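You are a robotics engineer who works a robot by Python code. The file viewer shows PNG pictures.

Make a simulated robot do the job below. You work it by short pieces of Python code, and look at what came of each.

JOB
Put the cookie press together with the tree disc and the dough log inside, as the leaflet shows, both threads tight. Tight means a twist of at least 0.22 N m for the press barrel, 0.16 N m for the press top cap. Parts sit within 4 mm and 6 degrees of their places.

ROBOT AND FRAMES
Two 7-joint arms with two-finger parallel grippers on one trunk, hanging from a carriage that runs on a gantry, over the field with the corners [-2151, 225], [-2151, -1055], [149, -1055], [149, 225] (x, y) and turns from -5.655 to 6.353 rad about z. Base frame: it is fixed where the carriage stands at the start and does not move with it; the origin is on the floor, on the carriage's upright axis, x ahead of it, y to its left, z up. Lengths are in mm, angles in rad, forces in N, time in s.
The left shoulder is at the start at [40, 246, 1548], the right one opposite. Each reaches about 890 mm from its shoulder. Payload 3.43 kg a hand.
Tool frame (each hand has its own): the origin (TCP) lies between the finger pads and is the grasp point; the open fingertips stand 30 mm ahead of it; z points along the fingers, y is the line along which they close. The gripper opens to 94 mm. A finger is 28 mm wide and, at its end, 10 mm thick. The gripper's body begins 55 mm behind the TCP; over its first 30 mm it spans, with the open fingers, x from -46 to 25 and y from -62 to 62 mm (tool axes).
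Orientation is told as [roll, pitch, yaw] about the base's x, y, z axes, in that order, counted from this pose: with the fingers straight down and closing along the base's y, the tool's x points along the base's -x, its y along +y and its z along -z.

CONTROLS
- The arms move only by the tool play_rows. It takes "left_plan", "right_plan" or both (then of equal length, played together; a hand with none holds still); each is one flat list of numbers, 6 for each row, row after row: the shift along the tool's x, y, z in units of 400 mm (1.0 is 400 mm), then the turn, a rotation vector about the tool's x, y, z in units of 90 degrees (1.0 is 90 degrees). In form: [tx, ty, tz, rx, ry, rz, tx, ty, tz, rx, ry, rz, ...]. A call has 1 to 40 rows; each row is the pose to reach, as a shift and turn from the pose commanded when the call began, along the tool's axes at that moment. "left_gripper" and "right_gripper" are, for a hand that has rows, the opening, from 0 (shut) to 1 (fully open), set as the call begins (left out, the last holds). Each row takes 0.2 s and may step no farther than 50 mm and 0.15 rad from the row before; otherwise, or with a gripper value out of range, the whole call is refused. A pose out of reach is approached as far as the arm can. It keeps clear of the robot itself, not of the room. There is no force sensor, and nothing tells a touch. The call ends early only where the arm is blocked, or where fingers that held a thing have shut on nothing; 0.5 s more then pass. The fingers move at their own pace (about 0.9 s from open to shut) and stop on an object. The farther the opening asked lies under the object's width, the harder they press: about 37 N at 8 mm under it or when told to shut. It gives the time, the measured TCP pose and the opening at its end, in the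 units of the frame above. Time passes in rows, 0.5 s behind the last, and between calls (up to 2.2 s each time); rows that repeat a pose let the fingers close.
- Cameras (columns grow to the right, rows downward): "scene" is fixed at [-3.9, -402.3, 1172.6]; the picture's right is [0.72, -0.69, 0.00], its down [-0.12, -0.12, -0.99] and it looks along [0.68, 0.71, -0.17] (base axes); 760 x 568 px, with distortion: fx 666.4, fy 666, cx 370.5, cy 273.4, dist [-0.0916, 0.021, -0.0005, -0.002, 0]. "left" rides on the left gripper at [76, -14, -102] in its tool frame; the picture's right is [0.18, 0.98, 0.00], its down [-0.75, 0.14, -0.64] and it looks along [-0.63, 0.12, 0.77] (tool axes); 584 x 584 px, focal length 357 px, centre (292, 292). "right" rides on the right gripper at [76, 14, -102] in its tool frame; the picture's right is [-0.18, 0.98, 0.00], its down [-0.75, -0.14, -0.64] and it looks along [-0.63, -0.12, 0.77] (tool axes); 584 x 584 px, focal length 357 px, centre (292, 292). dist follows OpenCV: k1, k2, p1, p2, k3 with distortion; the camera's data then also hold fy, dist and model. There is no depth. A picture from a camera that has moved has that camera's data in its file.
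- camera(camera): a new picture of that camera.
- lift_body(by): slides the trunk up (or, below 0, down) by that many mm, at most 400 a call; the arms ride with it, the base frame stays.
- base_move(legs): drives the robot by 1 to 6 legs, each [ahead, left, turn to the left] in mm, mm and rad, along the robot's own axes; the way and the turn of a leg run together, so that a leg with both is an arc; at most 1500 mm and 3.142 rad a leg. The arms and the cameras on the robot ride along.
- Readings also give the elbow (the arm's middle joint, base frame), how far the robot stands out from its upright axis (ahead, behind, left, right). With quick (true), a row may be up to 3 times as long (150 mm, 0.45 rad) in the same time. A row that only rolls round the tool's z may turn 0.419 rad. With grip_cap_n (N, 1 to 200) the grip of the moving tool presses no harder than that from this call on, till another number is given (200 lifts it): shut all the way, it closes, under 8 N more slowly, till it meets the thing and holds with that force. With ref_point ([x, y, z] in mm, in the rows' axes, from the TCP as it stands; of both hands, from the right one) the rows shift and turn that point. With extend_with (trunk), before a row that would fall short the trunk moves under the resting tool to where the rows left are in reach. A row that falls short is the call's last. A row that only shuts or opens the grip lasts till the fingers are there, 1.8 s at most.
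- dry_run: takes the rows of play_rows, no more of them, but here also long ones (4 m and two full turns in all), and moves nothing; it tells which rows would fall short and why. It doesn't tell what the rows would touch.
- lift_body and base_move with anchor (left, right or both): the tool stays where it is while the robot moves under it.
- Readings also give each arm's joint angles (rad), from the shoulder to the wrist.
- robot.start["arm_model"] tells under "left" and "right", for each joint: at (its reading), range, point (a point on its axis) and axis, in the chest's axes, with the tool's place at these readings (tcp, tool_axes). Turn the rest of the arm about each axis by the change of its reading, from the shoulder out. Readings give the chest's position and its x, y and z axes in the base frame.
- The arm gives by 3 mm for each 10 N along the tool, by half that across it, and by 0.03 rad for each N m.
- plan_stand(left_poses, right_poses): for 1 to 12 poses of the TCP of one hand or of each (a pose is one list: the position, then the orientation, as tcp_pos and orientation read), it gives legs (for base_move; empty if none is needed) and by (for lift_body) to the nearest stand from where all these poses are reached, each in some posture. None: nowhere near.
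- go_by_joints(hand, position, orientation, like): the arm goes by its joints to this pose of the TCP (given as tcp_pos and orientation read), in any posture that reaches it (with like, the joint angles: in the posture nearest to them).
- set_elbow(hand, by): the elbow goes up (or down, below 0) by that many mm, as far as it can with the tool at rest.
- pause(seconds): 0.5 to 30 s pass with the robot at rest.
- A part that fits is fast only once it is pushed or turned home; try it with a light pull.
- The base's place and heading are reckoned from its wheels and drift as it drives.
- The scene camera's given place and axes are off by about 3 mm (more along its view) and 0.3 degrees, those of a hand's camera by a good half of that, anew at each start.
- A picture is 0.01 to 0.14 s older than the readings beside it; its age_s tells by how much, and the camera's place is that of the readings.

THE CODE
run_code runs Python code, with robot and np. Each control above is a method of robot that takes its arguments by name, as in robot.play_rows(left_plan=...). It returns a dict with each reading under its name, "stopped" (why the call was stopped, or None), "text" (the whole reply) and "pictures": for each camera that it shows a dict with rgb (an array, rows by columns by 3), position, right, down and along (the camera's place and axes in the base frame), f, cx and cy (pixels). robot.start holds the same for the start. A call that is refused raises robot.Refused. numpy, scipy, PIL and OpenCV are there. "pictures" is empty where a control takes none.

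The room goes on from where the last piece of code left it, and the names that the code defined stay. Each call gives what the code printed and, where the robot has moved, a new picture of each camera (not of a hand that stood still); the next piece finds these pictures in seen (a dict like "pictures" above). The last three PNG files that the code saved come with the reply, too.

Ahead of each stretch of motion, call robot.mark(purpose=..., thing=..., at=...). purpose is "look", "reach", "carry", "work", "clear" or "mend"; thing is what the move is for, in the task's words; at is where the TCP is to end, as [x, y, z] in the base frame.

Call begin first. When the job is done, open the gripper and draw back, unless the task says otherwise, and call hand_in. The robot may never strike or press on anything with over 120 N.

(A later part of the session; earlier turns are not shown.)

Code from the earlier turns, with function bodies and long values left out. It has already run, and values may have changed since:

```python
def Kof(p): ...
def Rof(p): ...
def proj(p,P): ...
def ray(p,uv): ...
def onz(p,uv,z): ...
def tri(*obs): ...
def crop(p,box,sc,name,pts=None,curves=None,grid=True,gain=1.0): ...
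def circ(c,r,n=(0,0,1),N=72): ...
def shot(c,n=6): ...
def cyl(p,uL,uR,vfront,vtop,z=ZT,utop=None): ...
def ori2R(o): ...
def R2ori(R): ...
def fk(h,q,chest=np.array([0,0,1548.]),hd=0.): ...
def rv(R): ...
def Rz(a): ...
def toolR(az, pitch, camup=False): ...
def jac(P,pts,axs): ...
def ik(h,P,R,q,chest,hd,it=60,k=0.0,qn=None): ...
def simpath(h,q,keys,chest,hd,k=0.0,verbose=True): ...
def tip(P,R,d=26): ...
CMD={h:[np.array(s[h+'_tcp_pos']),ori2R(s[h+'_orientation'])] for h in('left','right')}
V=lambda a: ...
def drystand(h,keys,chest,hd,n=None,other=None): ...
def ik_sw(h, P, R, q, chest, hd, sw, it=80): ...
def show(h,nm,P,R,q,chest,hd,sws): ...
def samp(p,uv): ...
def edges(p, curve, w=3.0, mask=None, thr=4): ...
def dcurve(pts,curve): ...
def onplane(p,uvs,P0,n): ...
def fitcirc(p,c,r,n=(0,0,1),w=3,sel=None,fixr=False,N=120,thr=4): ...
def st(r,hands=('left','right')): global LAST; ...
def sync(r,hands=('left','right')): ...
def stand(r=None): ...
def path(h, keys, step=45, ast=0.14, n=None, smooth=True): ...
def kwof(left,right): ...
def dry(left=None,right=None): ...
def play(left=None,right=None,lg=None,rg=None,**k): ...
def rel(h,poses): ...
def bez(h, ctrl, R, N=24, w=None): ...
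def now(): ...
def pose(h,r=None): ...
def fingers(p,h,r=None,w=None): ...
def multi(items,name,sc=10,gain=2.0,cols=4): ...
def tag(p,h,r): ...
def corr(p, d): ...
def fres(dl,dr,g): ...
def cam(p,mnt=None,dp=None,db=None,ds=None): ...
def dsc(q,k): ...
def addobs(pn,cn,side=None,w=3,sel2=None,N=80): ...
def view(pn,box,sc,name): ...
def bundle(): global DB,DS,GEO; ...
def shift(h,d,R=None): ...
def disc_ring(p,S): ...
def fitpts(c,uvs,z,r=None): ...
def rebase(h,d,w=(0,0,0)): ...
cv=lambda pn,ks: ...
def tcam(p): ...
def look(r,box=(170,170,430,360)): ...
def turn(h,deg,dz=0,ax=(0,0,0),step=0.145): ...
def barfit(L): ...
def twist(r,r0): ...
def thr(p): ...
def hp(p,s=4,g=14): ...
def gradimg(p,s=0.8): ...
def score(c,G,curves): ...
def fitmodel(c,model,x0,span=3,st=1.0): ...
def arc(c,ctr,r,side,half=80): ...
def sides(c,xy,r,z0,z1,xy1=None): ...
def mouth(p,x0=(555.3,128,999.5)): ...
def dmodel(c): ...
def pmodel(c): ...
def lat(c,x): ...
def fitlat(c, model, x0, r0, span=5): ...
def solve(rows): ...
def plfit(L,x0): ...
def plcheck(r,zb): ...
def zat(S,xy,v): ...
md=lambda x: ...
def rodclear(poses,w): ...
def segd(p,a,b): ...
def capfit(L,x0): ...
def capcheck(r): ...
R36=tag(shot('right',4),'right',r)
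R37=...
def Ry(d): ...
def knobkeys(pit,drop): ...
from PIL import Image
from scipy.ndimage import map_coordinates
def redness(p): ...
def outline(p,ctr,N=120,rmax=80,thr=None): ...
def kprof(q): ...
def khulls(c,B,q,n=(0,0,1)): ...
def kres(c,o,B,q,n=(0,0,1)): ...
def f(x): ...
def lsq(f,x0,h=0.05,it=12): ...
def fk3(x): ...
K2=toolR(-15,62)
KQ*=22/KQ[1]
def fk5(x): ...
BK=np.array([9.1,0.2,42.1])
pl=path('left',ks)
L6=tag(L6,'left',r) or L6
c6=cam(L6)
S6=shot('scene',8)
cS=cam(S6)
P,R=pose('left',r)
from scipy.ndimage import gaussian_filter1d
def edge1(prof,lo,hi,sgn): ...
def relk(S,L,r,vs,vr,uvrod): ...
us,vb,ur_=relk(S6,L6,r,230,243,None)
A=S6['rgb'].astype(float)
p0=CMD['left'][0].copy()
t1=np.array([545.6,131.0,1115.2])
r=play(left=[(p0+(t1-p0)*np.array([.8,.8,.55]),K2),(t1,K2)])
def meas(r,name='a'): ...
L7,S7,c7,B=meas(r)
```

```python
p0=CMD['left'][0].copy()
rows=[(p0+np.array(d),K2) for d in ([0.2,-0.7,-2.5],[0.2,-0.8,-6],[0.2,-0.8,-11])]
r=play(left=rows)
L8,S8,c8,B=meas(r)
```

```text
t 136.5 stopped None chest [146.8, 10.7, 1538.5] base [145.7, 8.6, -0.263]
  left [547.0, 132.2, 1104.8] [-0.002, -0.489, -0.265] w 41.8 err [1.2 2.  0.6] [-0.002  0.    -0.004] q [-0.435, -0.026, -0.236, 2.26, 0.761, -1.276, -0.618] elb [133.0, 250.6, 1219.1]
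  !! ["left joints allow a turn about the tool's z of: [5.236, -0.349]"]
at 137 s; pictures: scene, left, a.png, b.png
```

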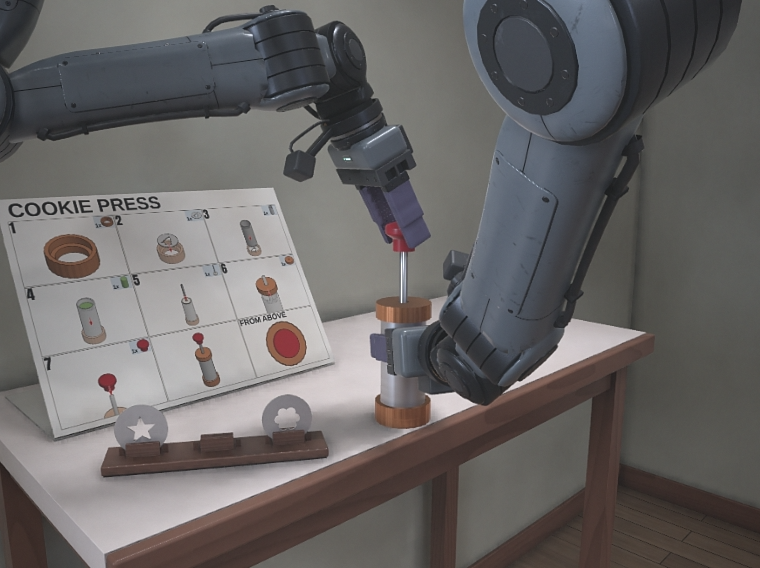

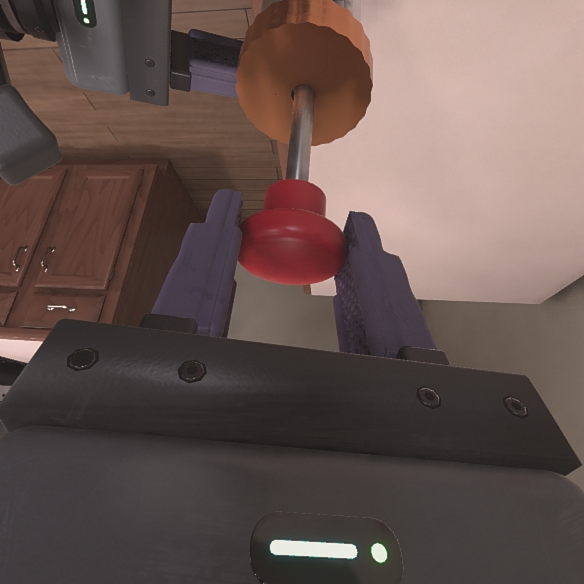

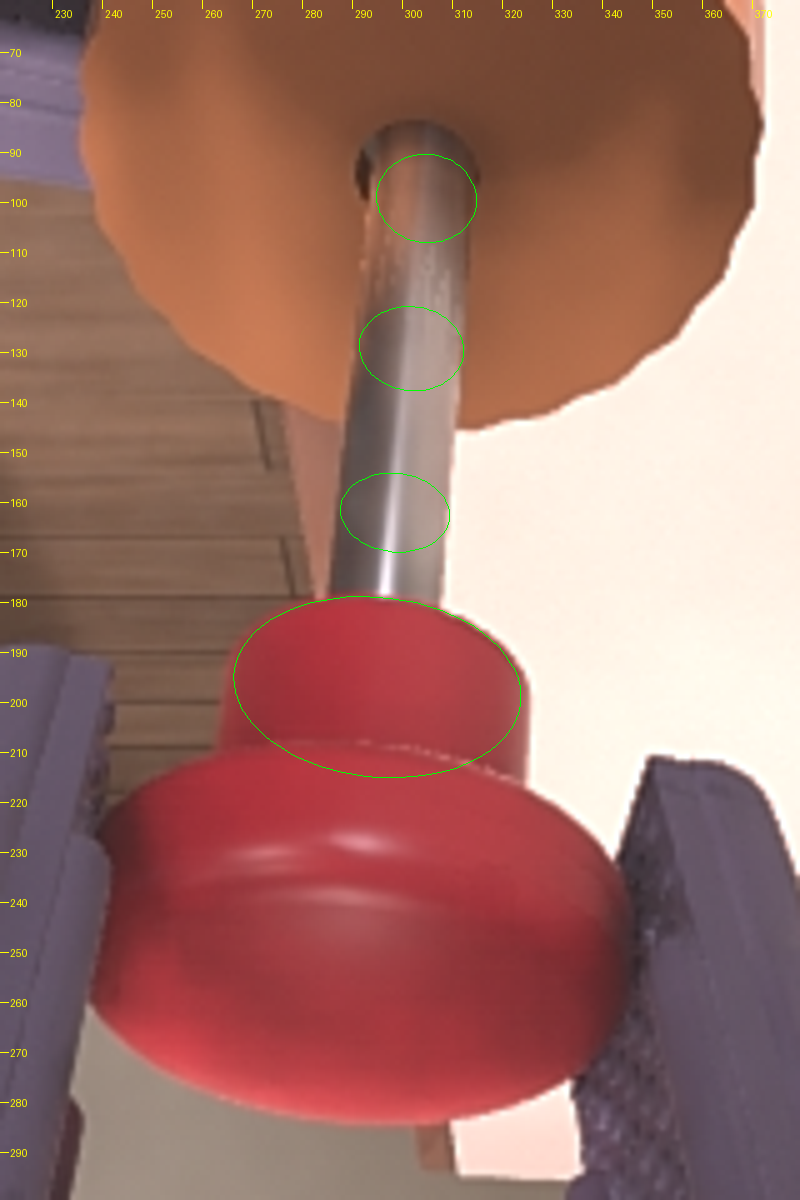

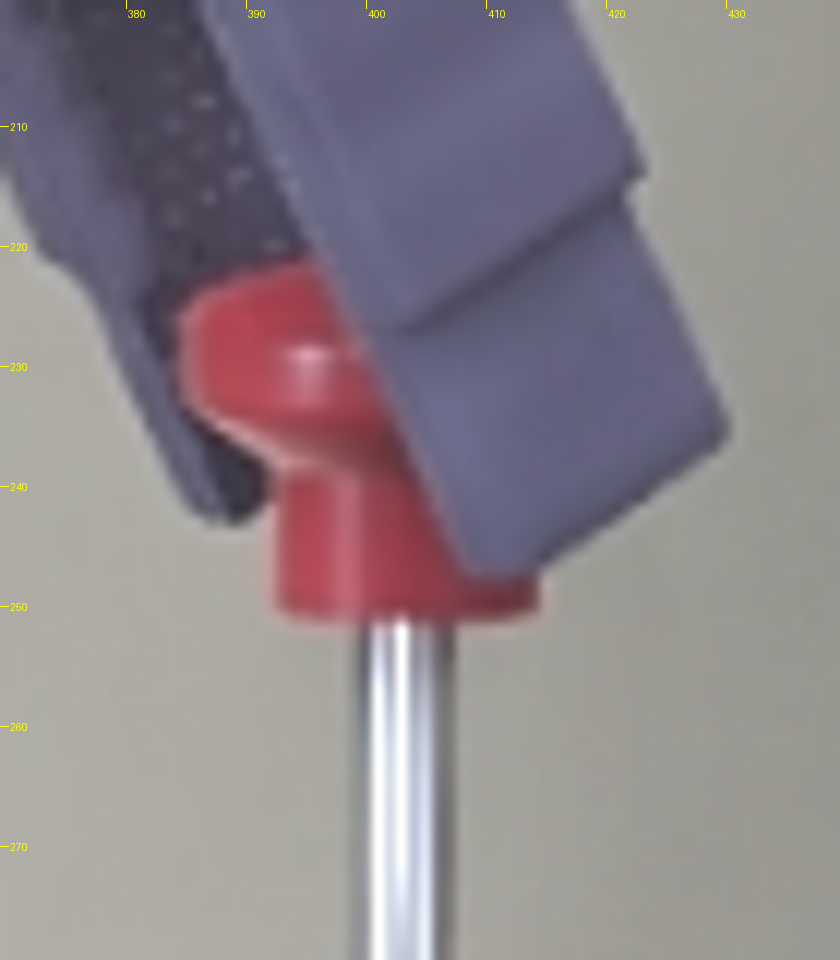

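```python
p0=CMD['left'][0].copy()
robot.mark(purpose='work', thing='press knob', at=[float(v) for v in p0+[0,0,-12]])
rows=[(p0+np.array([0,0,-d]),K2) for d in (3,6,9,12)]
print(dry(left=rows))
r=play(left=rows)
L9,S9,c9,B=meas(r)
def stemv(S,lo=246,hi=275):
    A=S['rgb'].astype(float); m=(A[...,0]-A[...,1])
    pv=m[:,[395,396,397,409,410,411]].mean(1)
    return edge1(pv,lo,hi,-1)
print(stemv(S7,238,246),stemv(S8),stemv(S9))
```

```text
dry 4 0 every row is in reach
True
t 137.6 stopped None chest [146.9, 11.1, 1539.3] base [145.7, 8.6, -0.263]
  left [546.9, 131.4, 1098.2] [-0.003, -0.494, -0.263] w 41.8 err [1.1 1.2 6. ] [-0.004 -0.004 -0.003] q [-0.456, -0.094, -0.188, 2.246, 0.679, -1.241, -0.618] elb [123.8, 230.7, 1225.1]
  !! ["left joints allow a turn about the tool's z of: [5.061, 0.0]"]
241.99900415396954 251.2163314330725 256.59886250623055
at 138 s; pictures: scene, left, a.png, b.png
```

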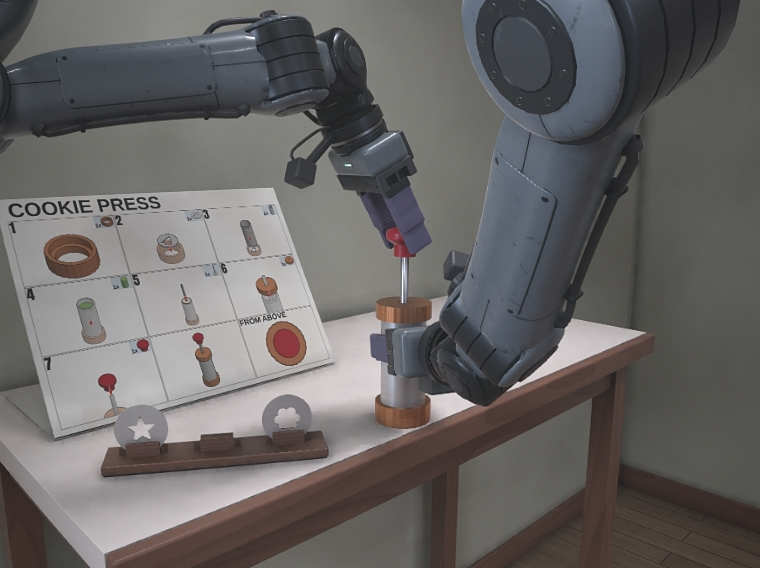

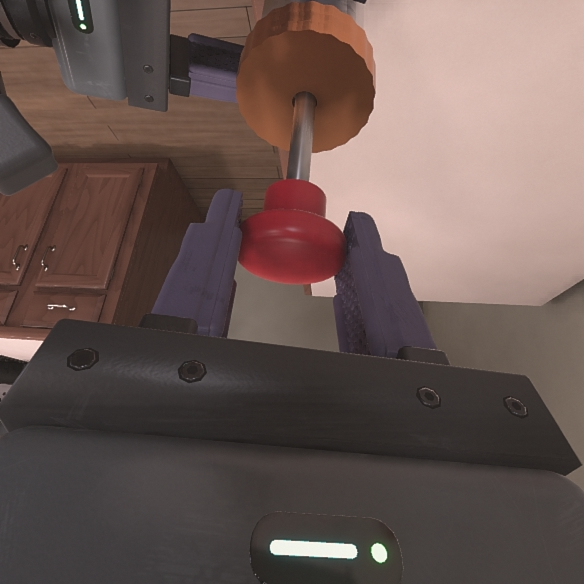

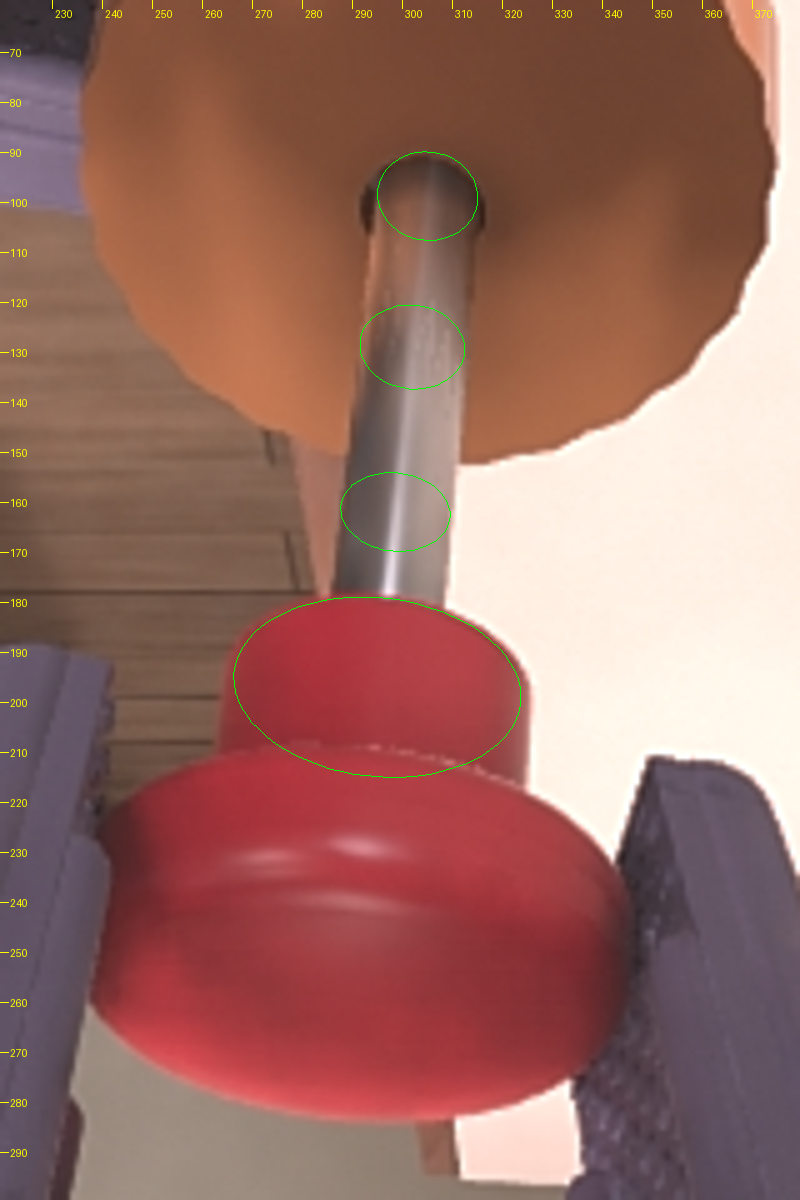

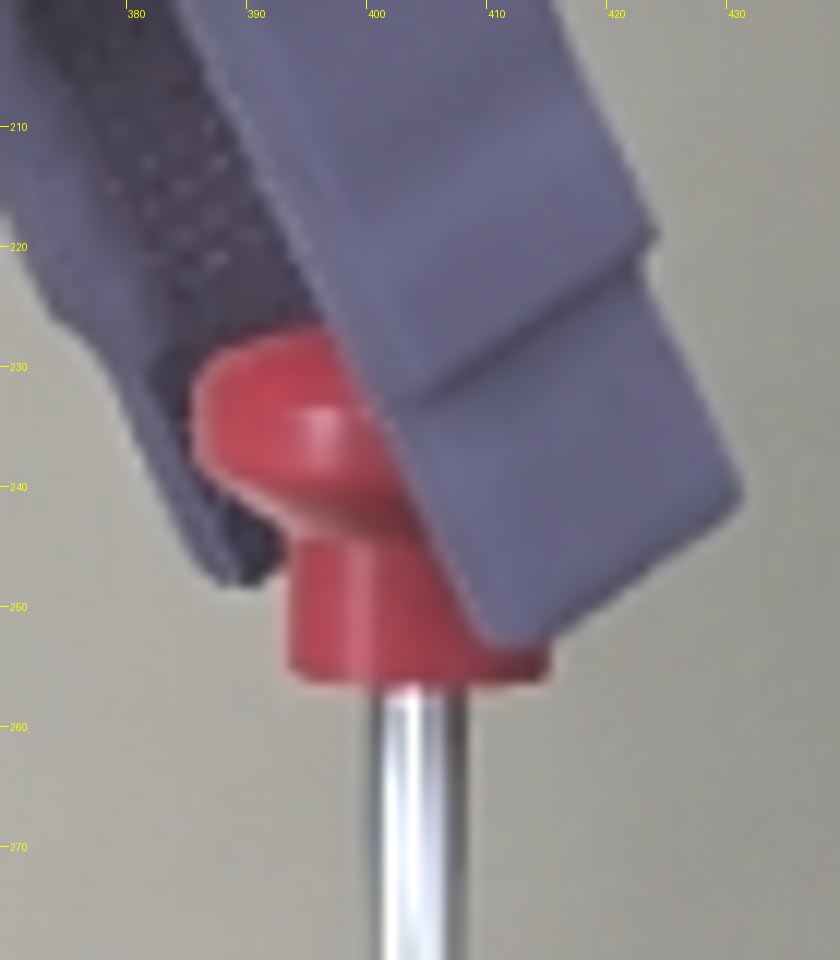

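```python
p0=CMD['left'][0].copy()
rows=[(p0+np.array([-0.06*d,0.03*d,-d]),K2) for d in (3,6)]
r=play(left=rows)
L10,S10,c10,B=meas(r)
print(stemv(S9),stemv(S10))
```

```text
t 138.2 stopped None chest [147.1, 11.2, 1539.1] base [145.7, 8.6, -0.263]
  left [546.5, 131.2, 1097.9] [0.001, -0.507, -0.265] w 41.8 err [ 1.1  0.8 11.7] [-0.004 -0.018 -0.003] q [-0.468, -0.141, -0.166, 2.25, 0.658, -1.215, -0.651] elb [116.2, 219.9, 1229.5]
  !! ["left joints allow a turn about the tool's z of: [5.76, 0.0]"]
256.59886250623055 256.74997851841965
at 138 s; pictures: scene, a.png, b.png
```

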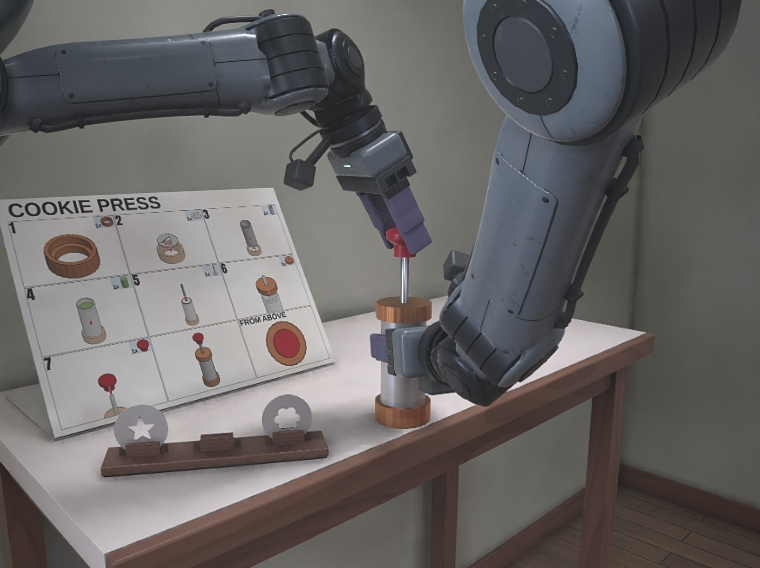

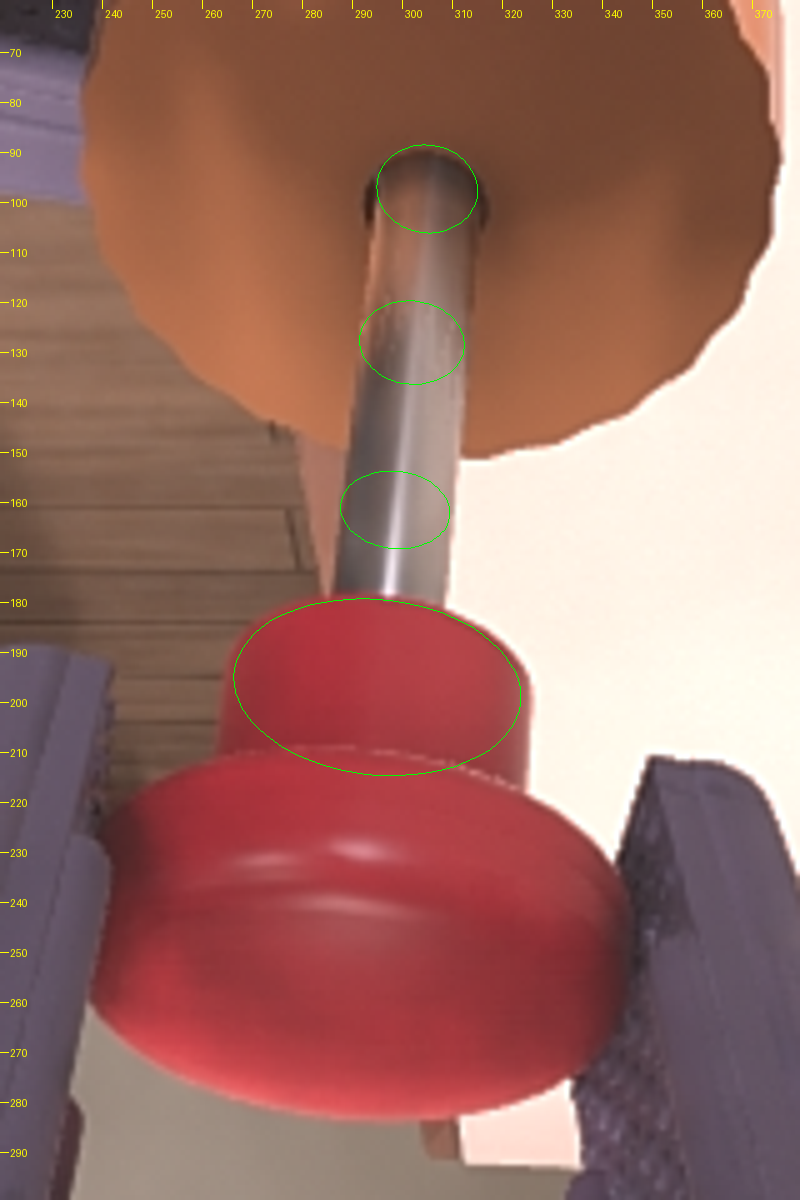

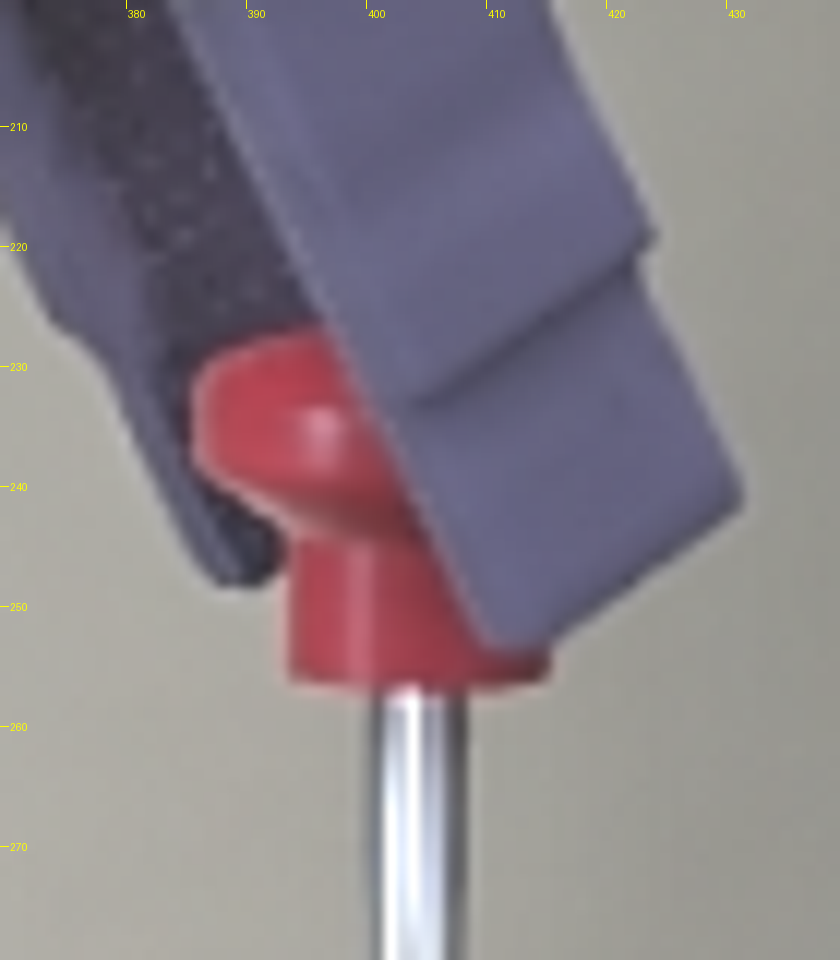

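```python
SS=shot('scene',16)
crop(SS,(175,325,240,392),16,'a.png',gain=1.4)
crop(SS,(85,365,140,420),16,'b.png',gain=1.4)
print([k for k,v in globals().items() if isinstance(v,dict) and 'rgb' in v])
```

```text
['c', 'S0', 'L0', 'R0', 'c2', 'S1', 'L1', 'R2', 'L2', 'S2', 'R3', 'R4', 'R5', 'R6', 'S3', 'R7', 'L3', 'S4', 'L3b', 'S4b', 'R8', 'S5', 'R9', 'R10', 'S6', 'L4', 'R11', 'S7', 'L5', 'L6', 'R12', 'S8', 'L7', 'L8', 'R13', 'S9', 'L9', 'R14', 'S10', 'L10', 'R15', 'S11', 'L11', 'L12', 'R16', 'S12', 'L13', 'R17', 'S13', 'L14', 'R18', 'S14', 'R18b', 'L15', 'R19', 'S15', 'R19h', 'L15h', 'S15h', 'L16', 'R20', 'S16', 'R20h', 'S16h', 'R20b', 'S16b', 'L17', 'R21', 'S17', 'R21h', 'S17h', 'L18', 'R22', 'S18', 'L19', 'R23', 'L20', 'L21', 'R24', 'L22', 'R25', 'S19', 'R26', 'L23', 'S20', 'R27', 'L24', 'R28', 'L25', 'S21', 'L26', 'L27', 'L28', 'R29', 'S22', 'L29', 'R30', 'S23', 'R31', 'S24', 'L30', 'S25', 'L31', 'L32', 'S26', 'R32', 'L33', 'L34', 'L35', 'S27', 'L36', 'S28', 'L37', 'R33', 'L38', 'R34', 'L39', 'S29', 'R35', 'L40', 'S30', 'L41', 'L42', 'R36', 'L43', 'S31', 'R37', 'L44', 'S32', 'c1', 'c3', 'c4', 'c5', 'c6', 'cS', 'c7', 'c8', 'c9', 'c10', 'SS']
at 138 s; pictures: a.png, b.png
```

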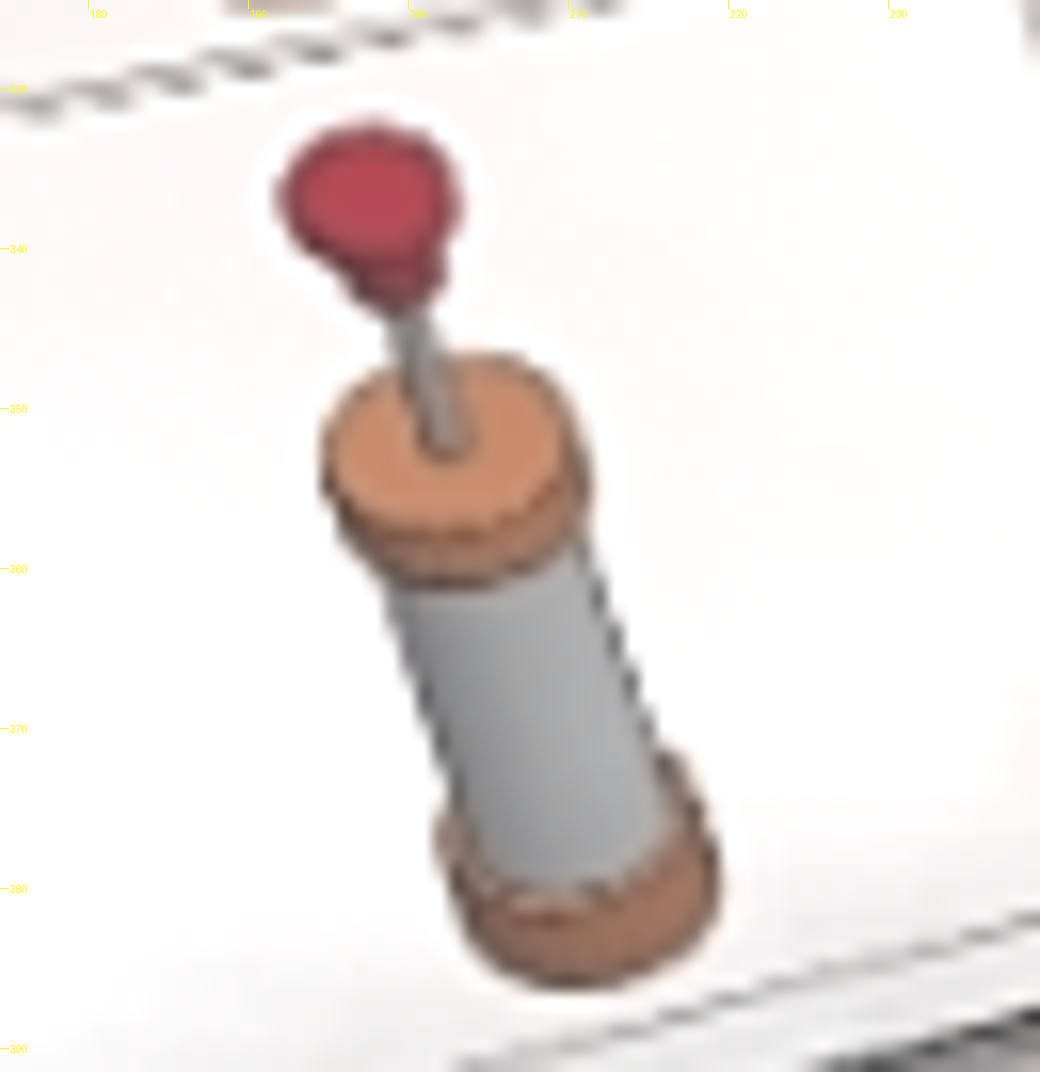

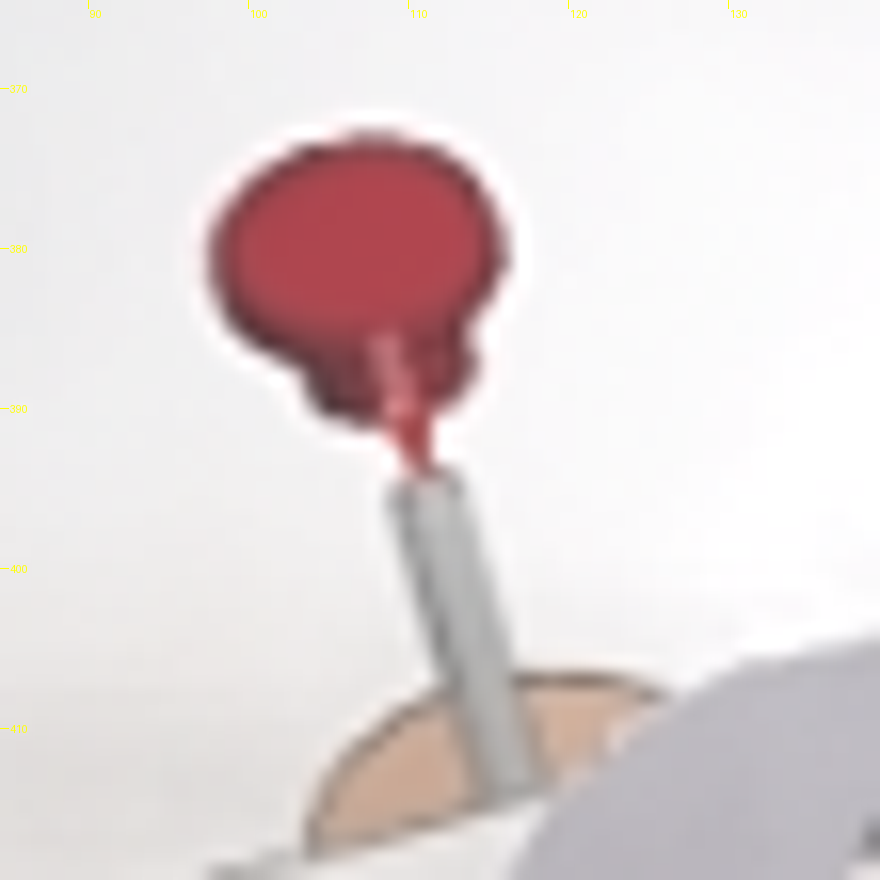

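```python
p0=CMD['left'][0].copy(); print(p0)
t1=np.array([545.6,130.6,1102.3])
robot.mark(purpose='work', thing='press knob', at=[float(v) for v in t1])
rows=[(p0+(t1-p0)*f_,K2) for f_ in (0.45,0.8,1.0)]
r=play(left=rows)
La,Sa,ca,B=meas(r)
print(stemv(S9),stemv(S10),stemv(Sa))
```

```text
[ 545.44  130.38 1086.2 ]
t 139.3 stopped None chest [146.7, 11.1, 1538.8] base [145.7, 8.6, -0.263]
  left [545.1, 130.3, 1100.5] [0.0, -0.488, -0.263] w 41.8 err [-0.5 -0.3 -1.8] [ 0.     0.001 -0.001] q [-0.438, -0.056, -0.229, 2.255, 0.771, -1.26, -0.654] elb [131.0, 243.1, 1220.8]
  !! ["left joints allow a turn about the tool's z of: [5.236, -0.175]"]
256.59886250623055 256.74997851841965 253.8516462242428
at 139 s; pictures: scene, left, a.png, b.png
```

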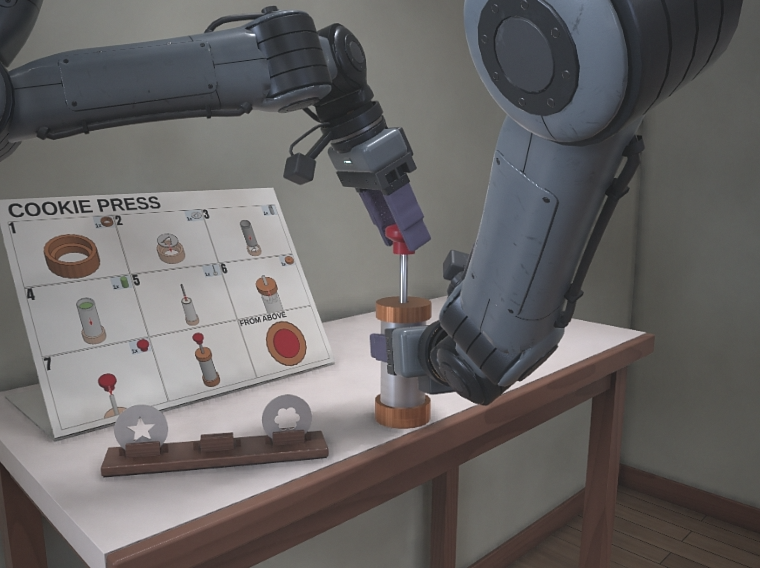

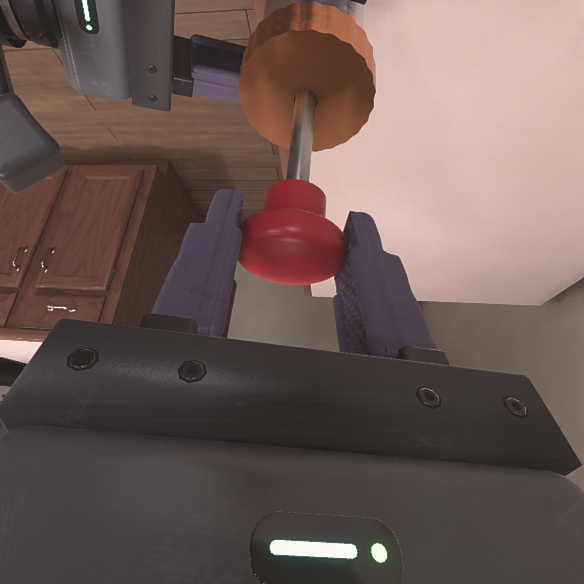

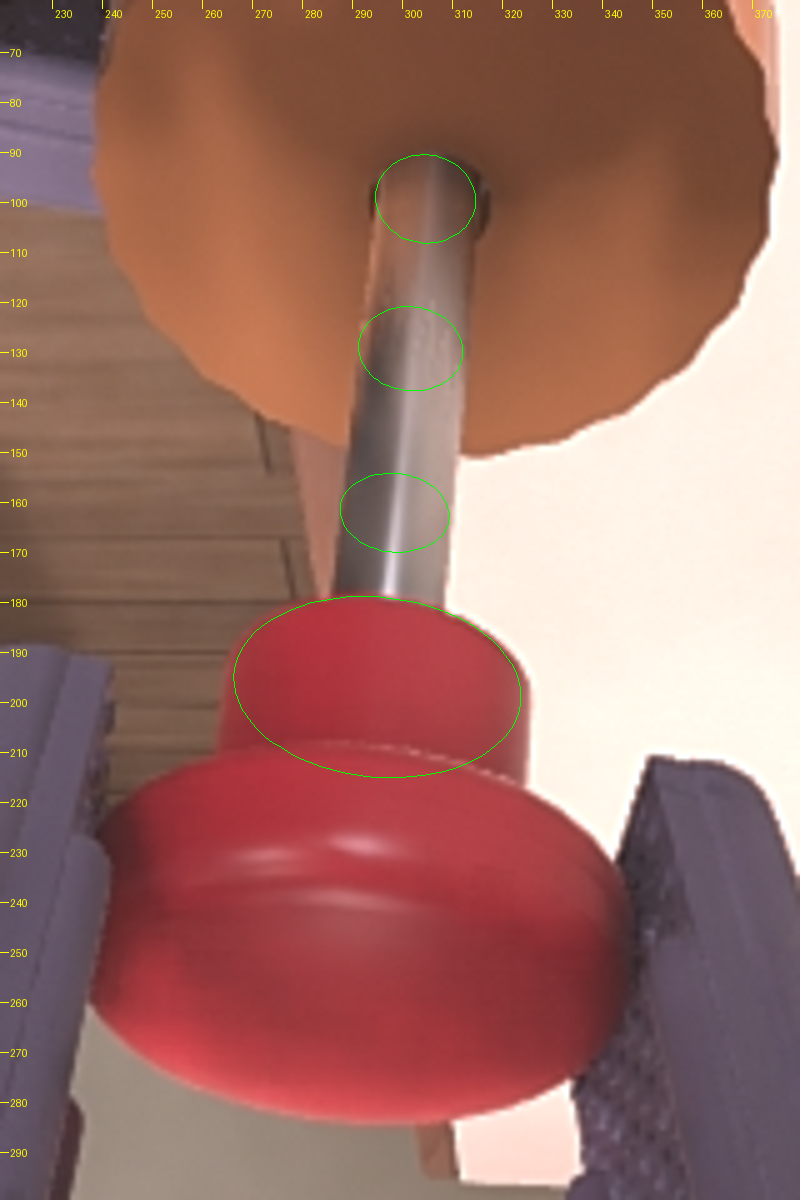

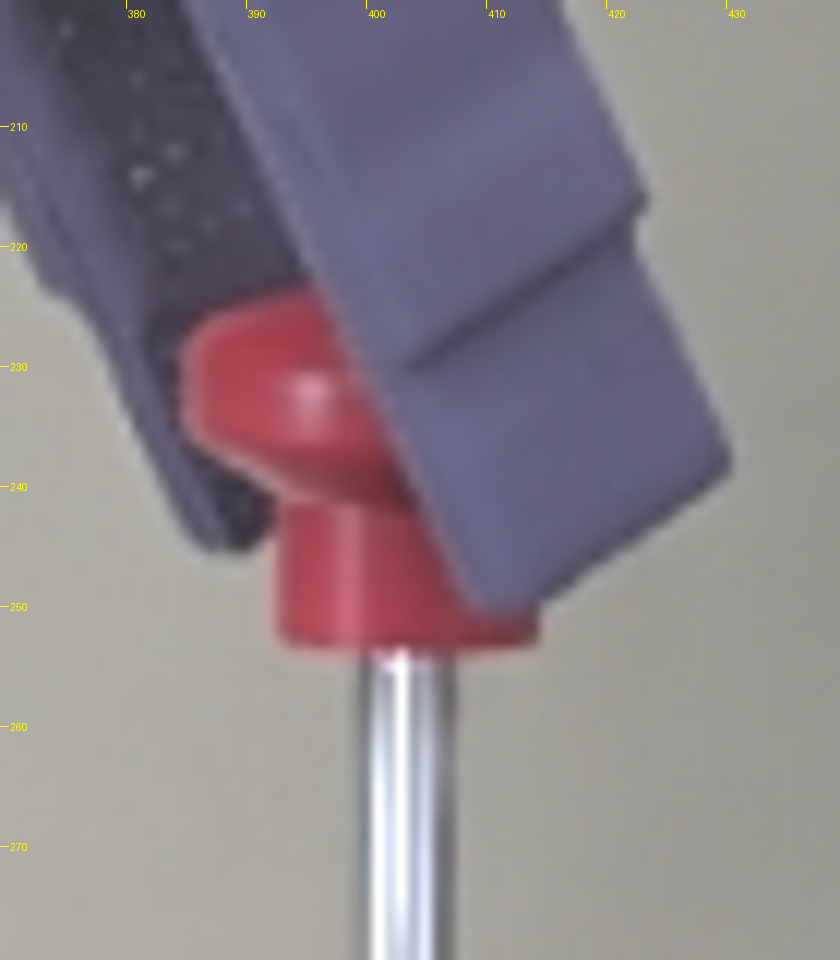

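```python
Lb=shot('left',24)
from scipy.ndimage import gaussian_filter
def strip(L):
    A=L['rgb'].astype(float).mean(2)
    v=np.arange(85,185,0.25); t=np.arange(-14,14,0.25)
    uc=304.5+(v-100)*(297.3-304.5)/(178-100)
    Z=map_coordinates(A,[v[:,None]+0*t[None],uc[:,None]+t[None]],order=3)
    return Z
Zs=[strip(L) for L in (L8,L9,L10,La,Lb)]
hp=[Z-gaussian_filter1d(Z,16,axis=0) for Z in Zs]
im=np.vstack([np.hstack([np.clip((Z-40)*2.0,0,255) for Z in Zs]),np.hstack([np.clip(128+h*22,0,255) for h in hp])])
Image.fromarray(im.astype(np.uint8)).resize((im.shape[1]*2,int(im.shape[0]*1.5)),Image.BICUBIC).save('a.png')
Rb=shot('right',10)
Image.fromarray(np.clip(Rb['rgb'],0,255).astype(np.uint8)).resize((1168,1168),Image.LANCZOS).save('b.png')
```

```text
at 139 s; pictures: a.png, b.png
```

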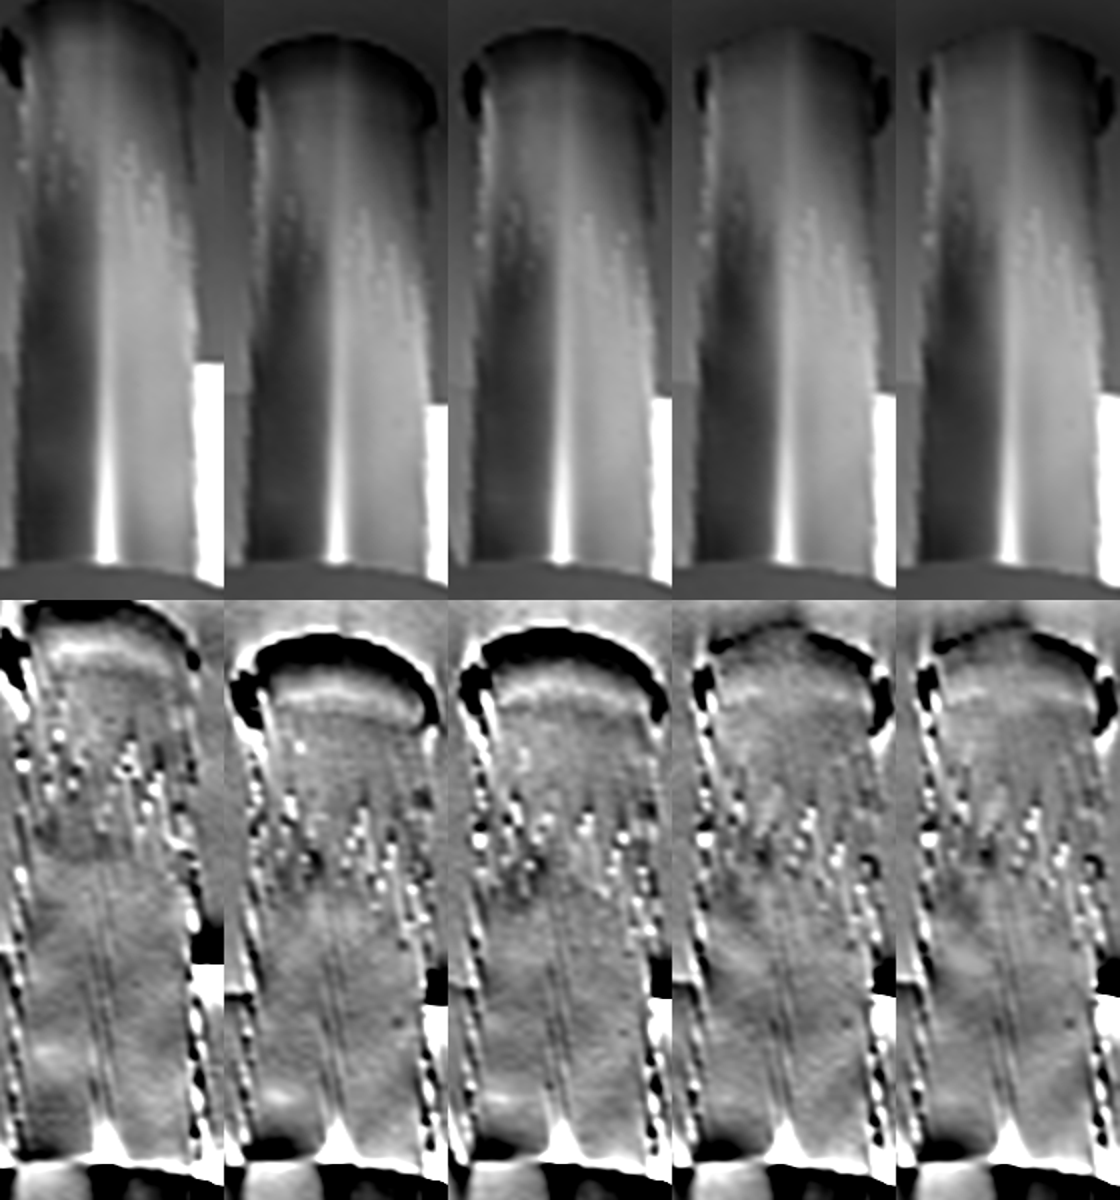

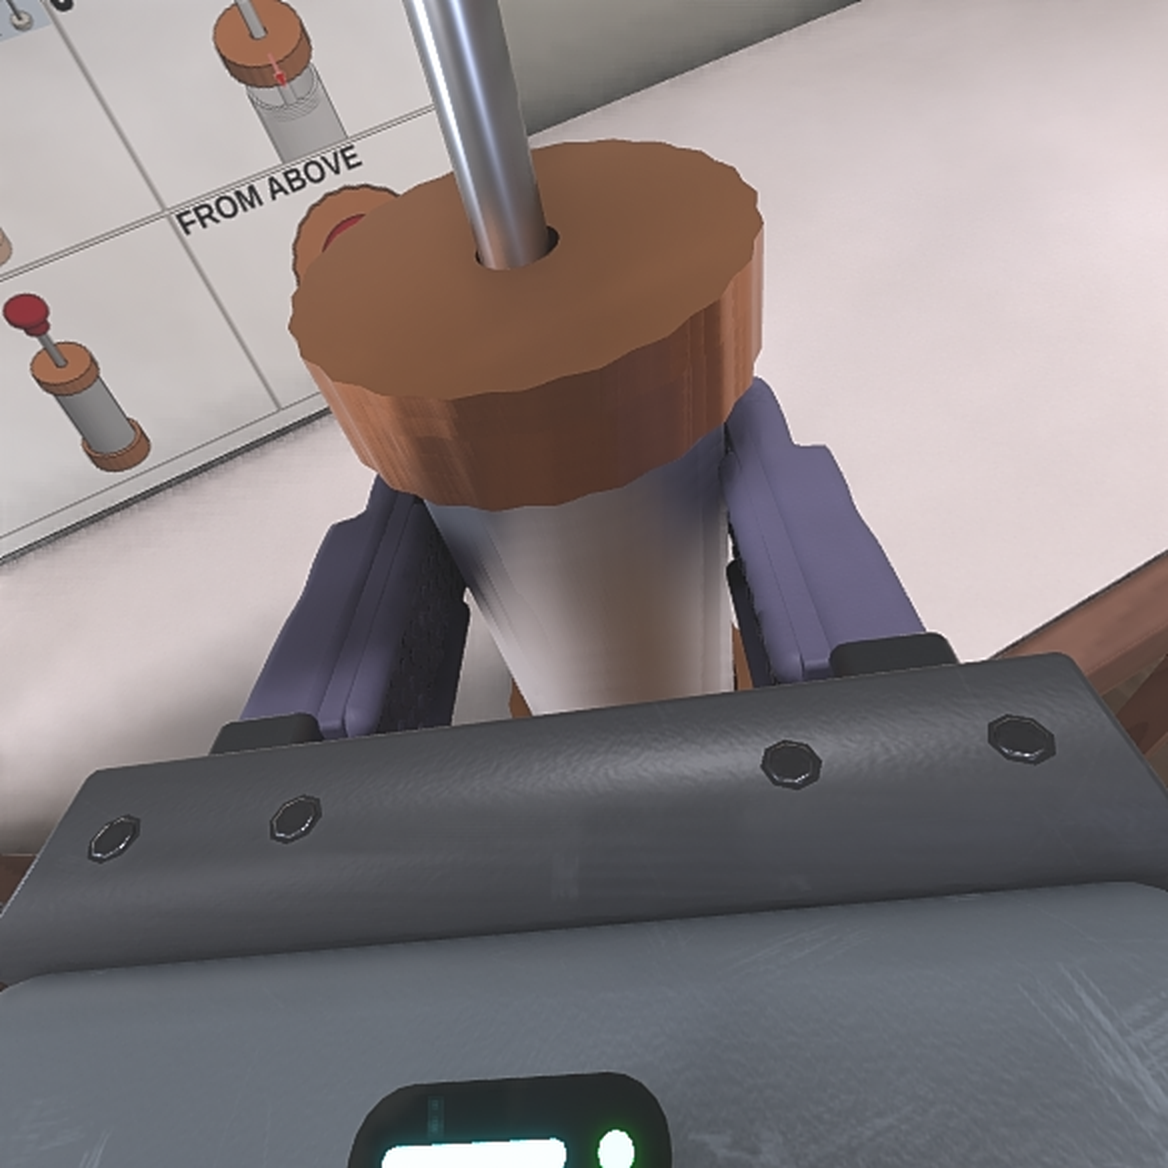

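```python
def avg(camn,n):
    acc=0
    for i in range(n):
        p=robot.camera(camera=camn)['pictures'][camn]; a=p['rgb'].astype(float); acc=acc+a
    q=dict(p); q['rgb']=acc/n; return q
Rup=avg('right',48); Lup=avg('left',48)
def rstrip(Rp,du=0):
    A=Rp['rgb'].astype(float).mean(2)
    v=np.arange(0,136,0.5); t=np.arange(-30,30,0.5)
    uc=226+(v-0)*(256-226)/(125-0)+du
    return map_coordinates(A,[v[:,None]+0*t[None],uc[:,None]+t[None]*(1-0.2*v[:,None]/125)],order=3)
def showr(ps,name='a.png'):
    Zs=[rstrip(p) for p in ps]
    hp=[gaussian_filter(Z-gaussian_filter1d(Z,14,axis=0),0.8) for Z in Zs]
    im=np.vstack([np.hstack([np.clip((Z-40)*1.6,0,255) for Z in Zs]),np.hstack([np.clip(128+h*30,0,255) for h in hp])])
    Image.fromarray(im.astype(np.uint8)).resize((im.shape[1]*3,int(im.shape[0]*2)),Image.BICUBIC).save(name)
showr([R36,R37,Rup])
Zs=[strip(L) for L in (L6,L7,L8,L9,L10,Lup)]
hp=[gaussian_filter(Z-gaussian_filter1d(Z,24,axis=0),2) for Z in Zs]
im=np.hstack([np.clip(128+h*40,0,255) for h in hp])
Image.fromarray(im.astype(np.uint8)).resize((im.shape[1]*2,int(im.shape[0]*2)),Image.BICUBIC).save('b.png')
```

```text
at 139 s; pictures: a.png, b.png
```

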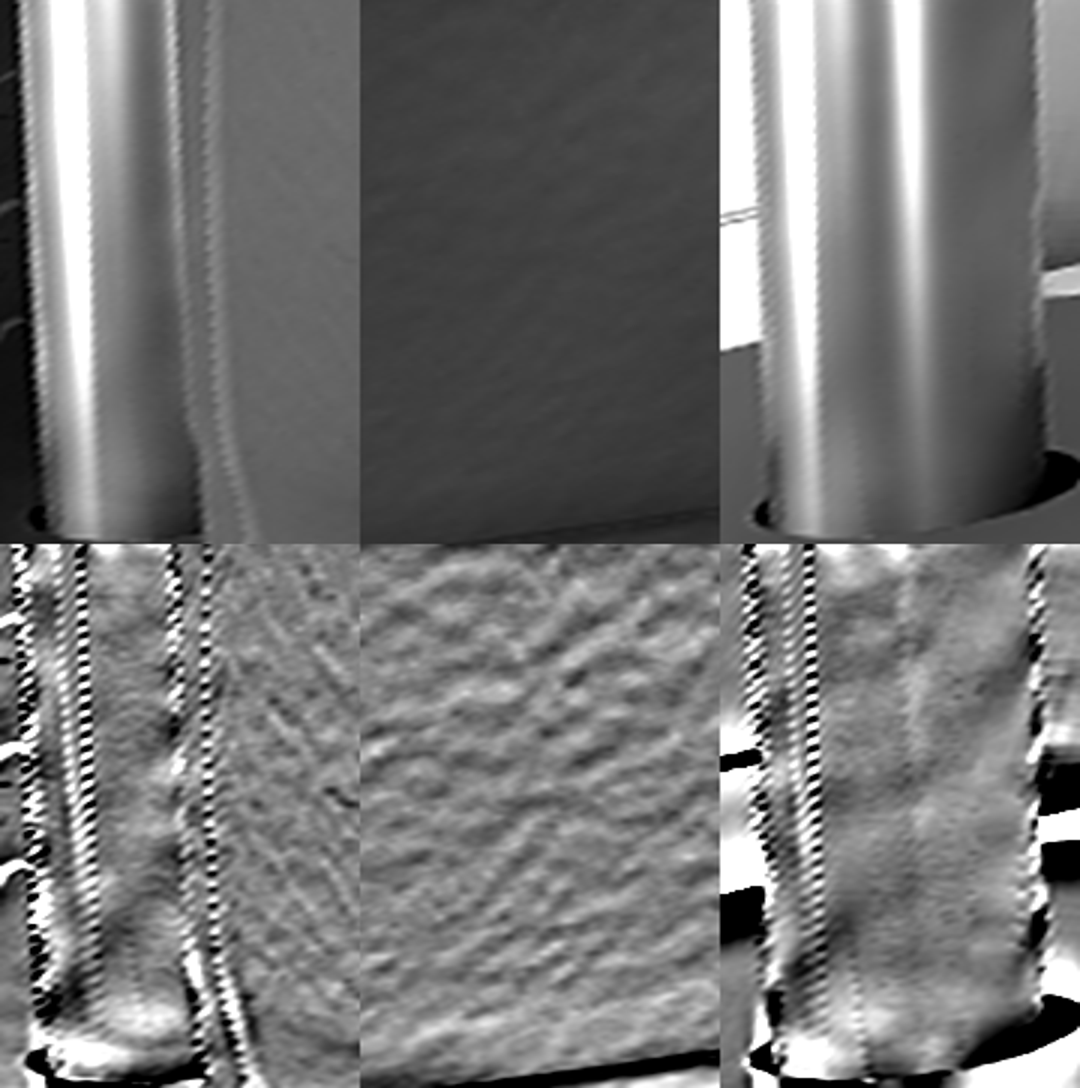

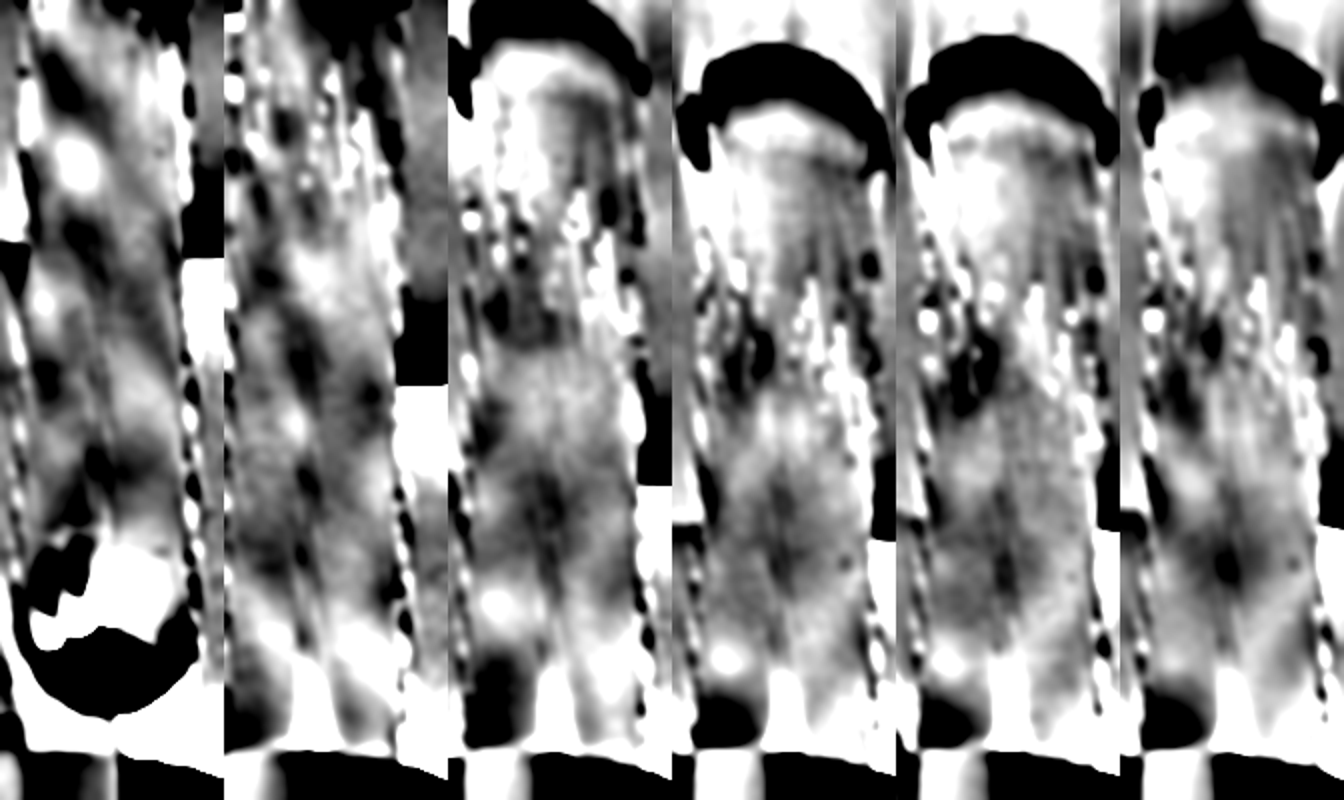

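```python
p0=CMD['left'][0].copy()
t1=np.array([546.0,131.0,1117.0])
robot.mark(purpose='work', thing='press knob', at=[float(v) for v in t1])
rows=[(p0+(t1-p0)*f_,K2) for f_ in (0.25,0.5,0.75,1.0)]
r=play(left=rows)
Lc,Sc,cc,B=meas(r)
print(stemv(S10),stemv(Sc,236,260))
```

```text
t 140.5 stopped None chest [146.7, 11.1, 1538.9] base [145.7, 8.6, -0.263]
  left [544.4, 131.3, 1115.8] [0.001, -0.487, -0.262] w 41.8 err [-1.6  0.3 -1.2] [0.001 0.001 0.   ] q [-0.391, 0.091, -0.33, 2.285, 0.92, -1.325, -0.625] elb [157.8, 280.8, 1213.0]
  !! ["left joints allow a turn about the tool's z of: [5.236, -0.873]"]
256.74997851841965 240.66201041000855
at 140 s; pictures: scene, left, a.png, b.png
```

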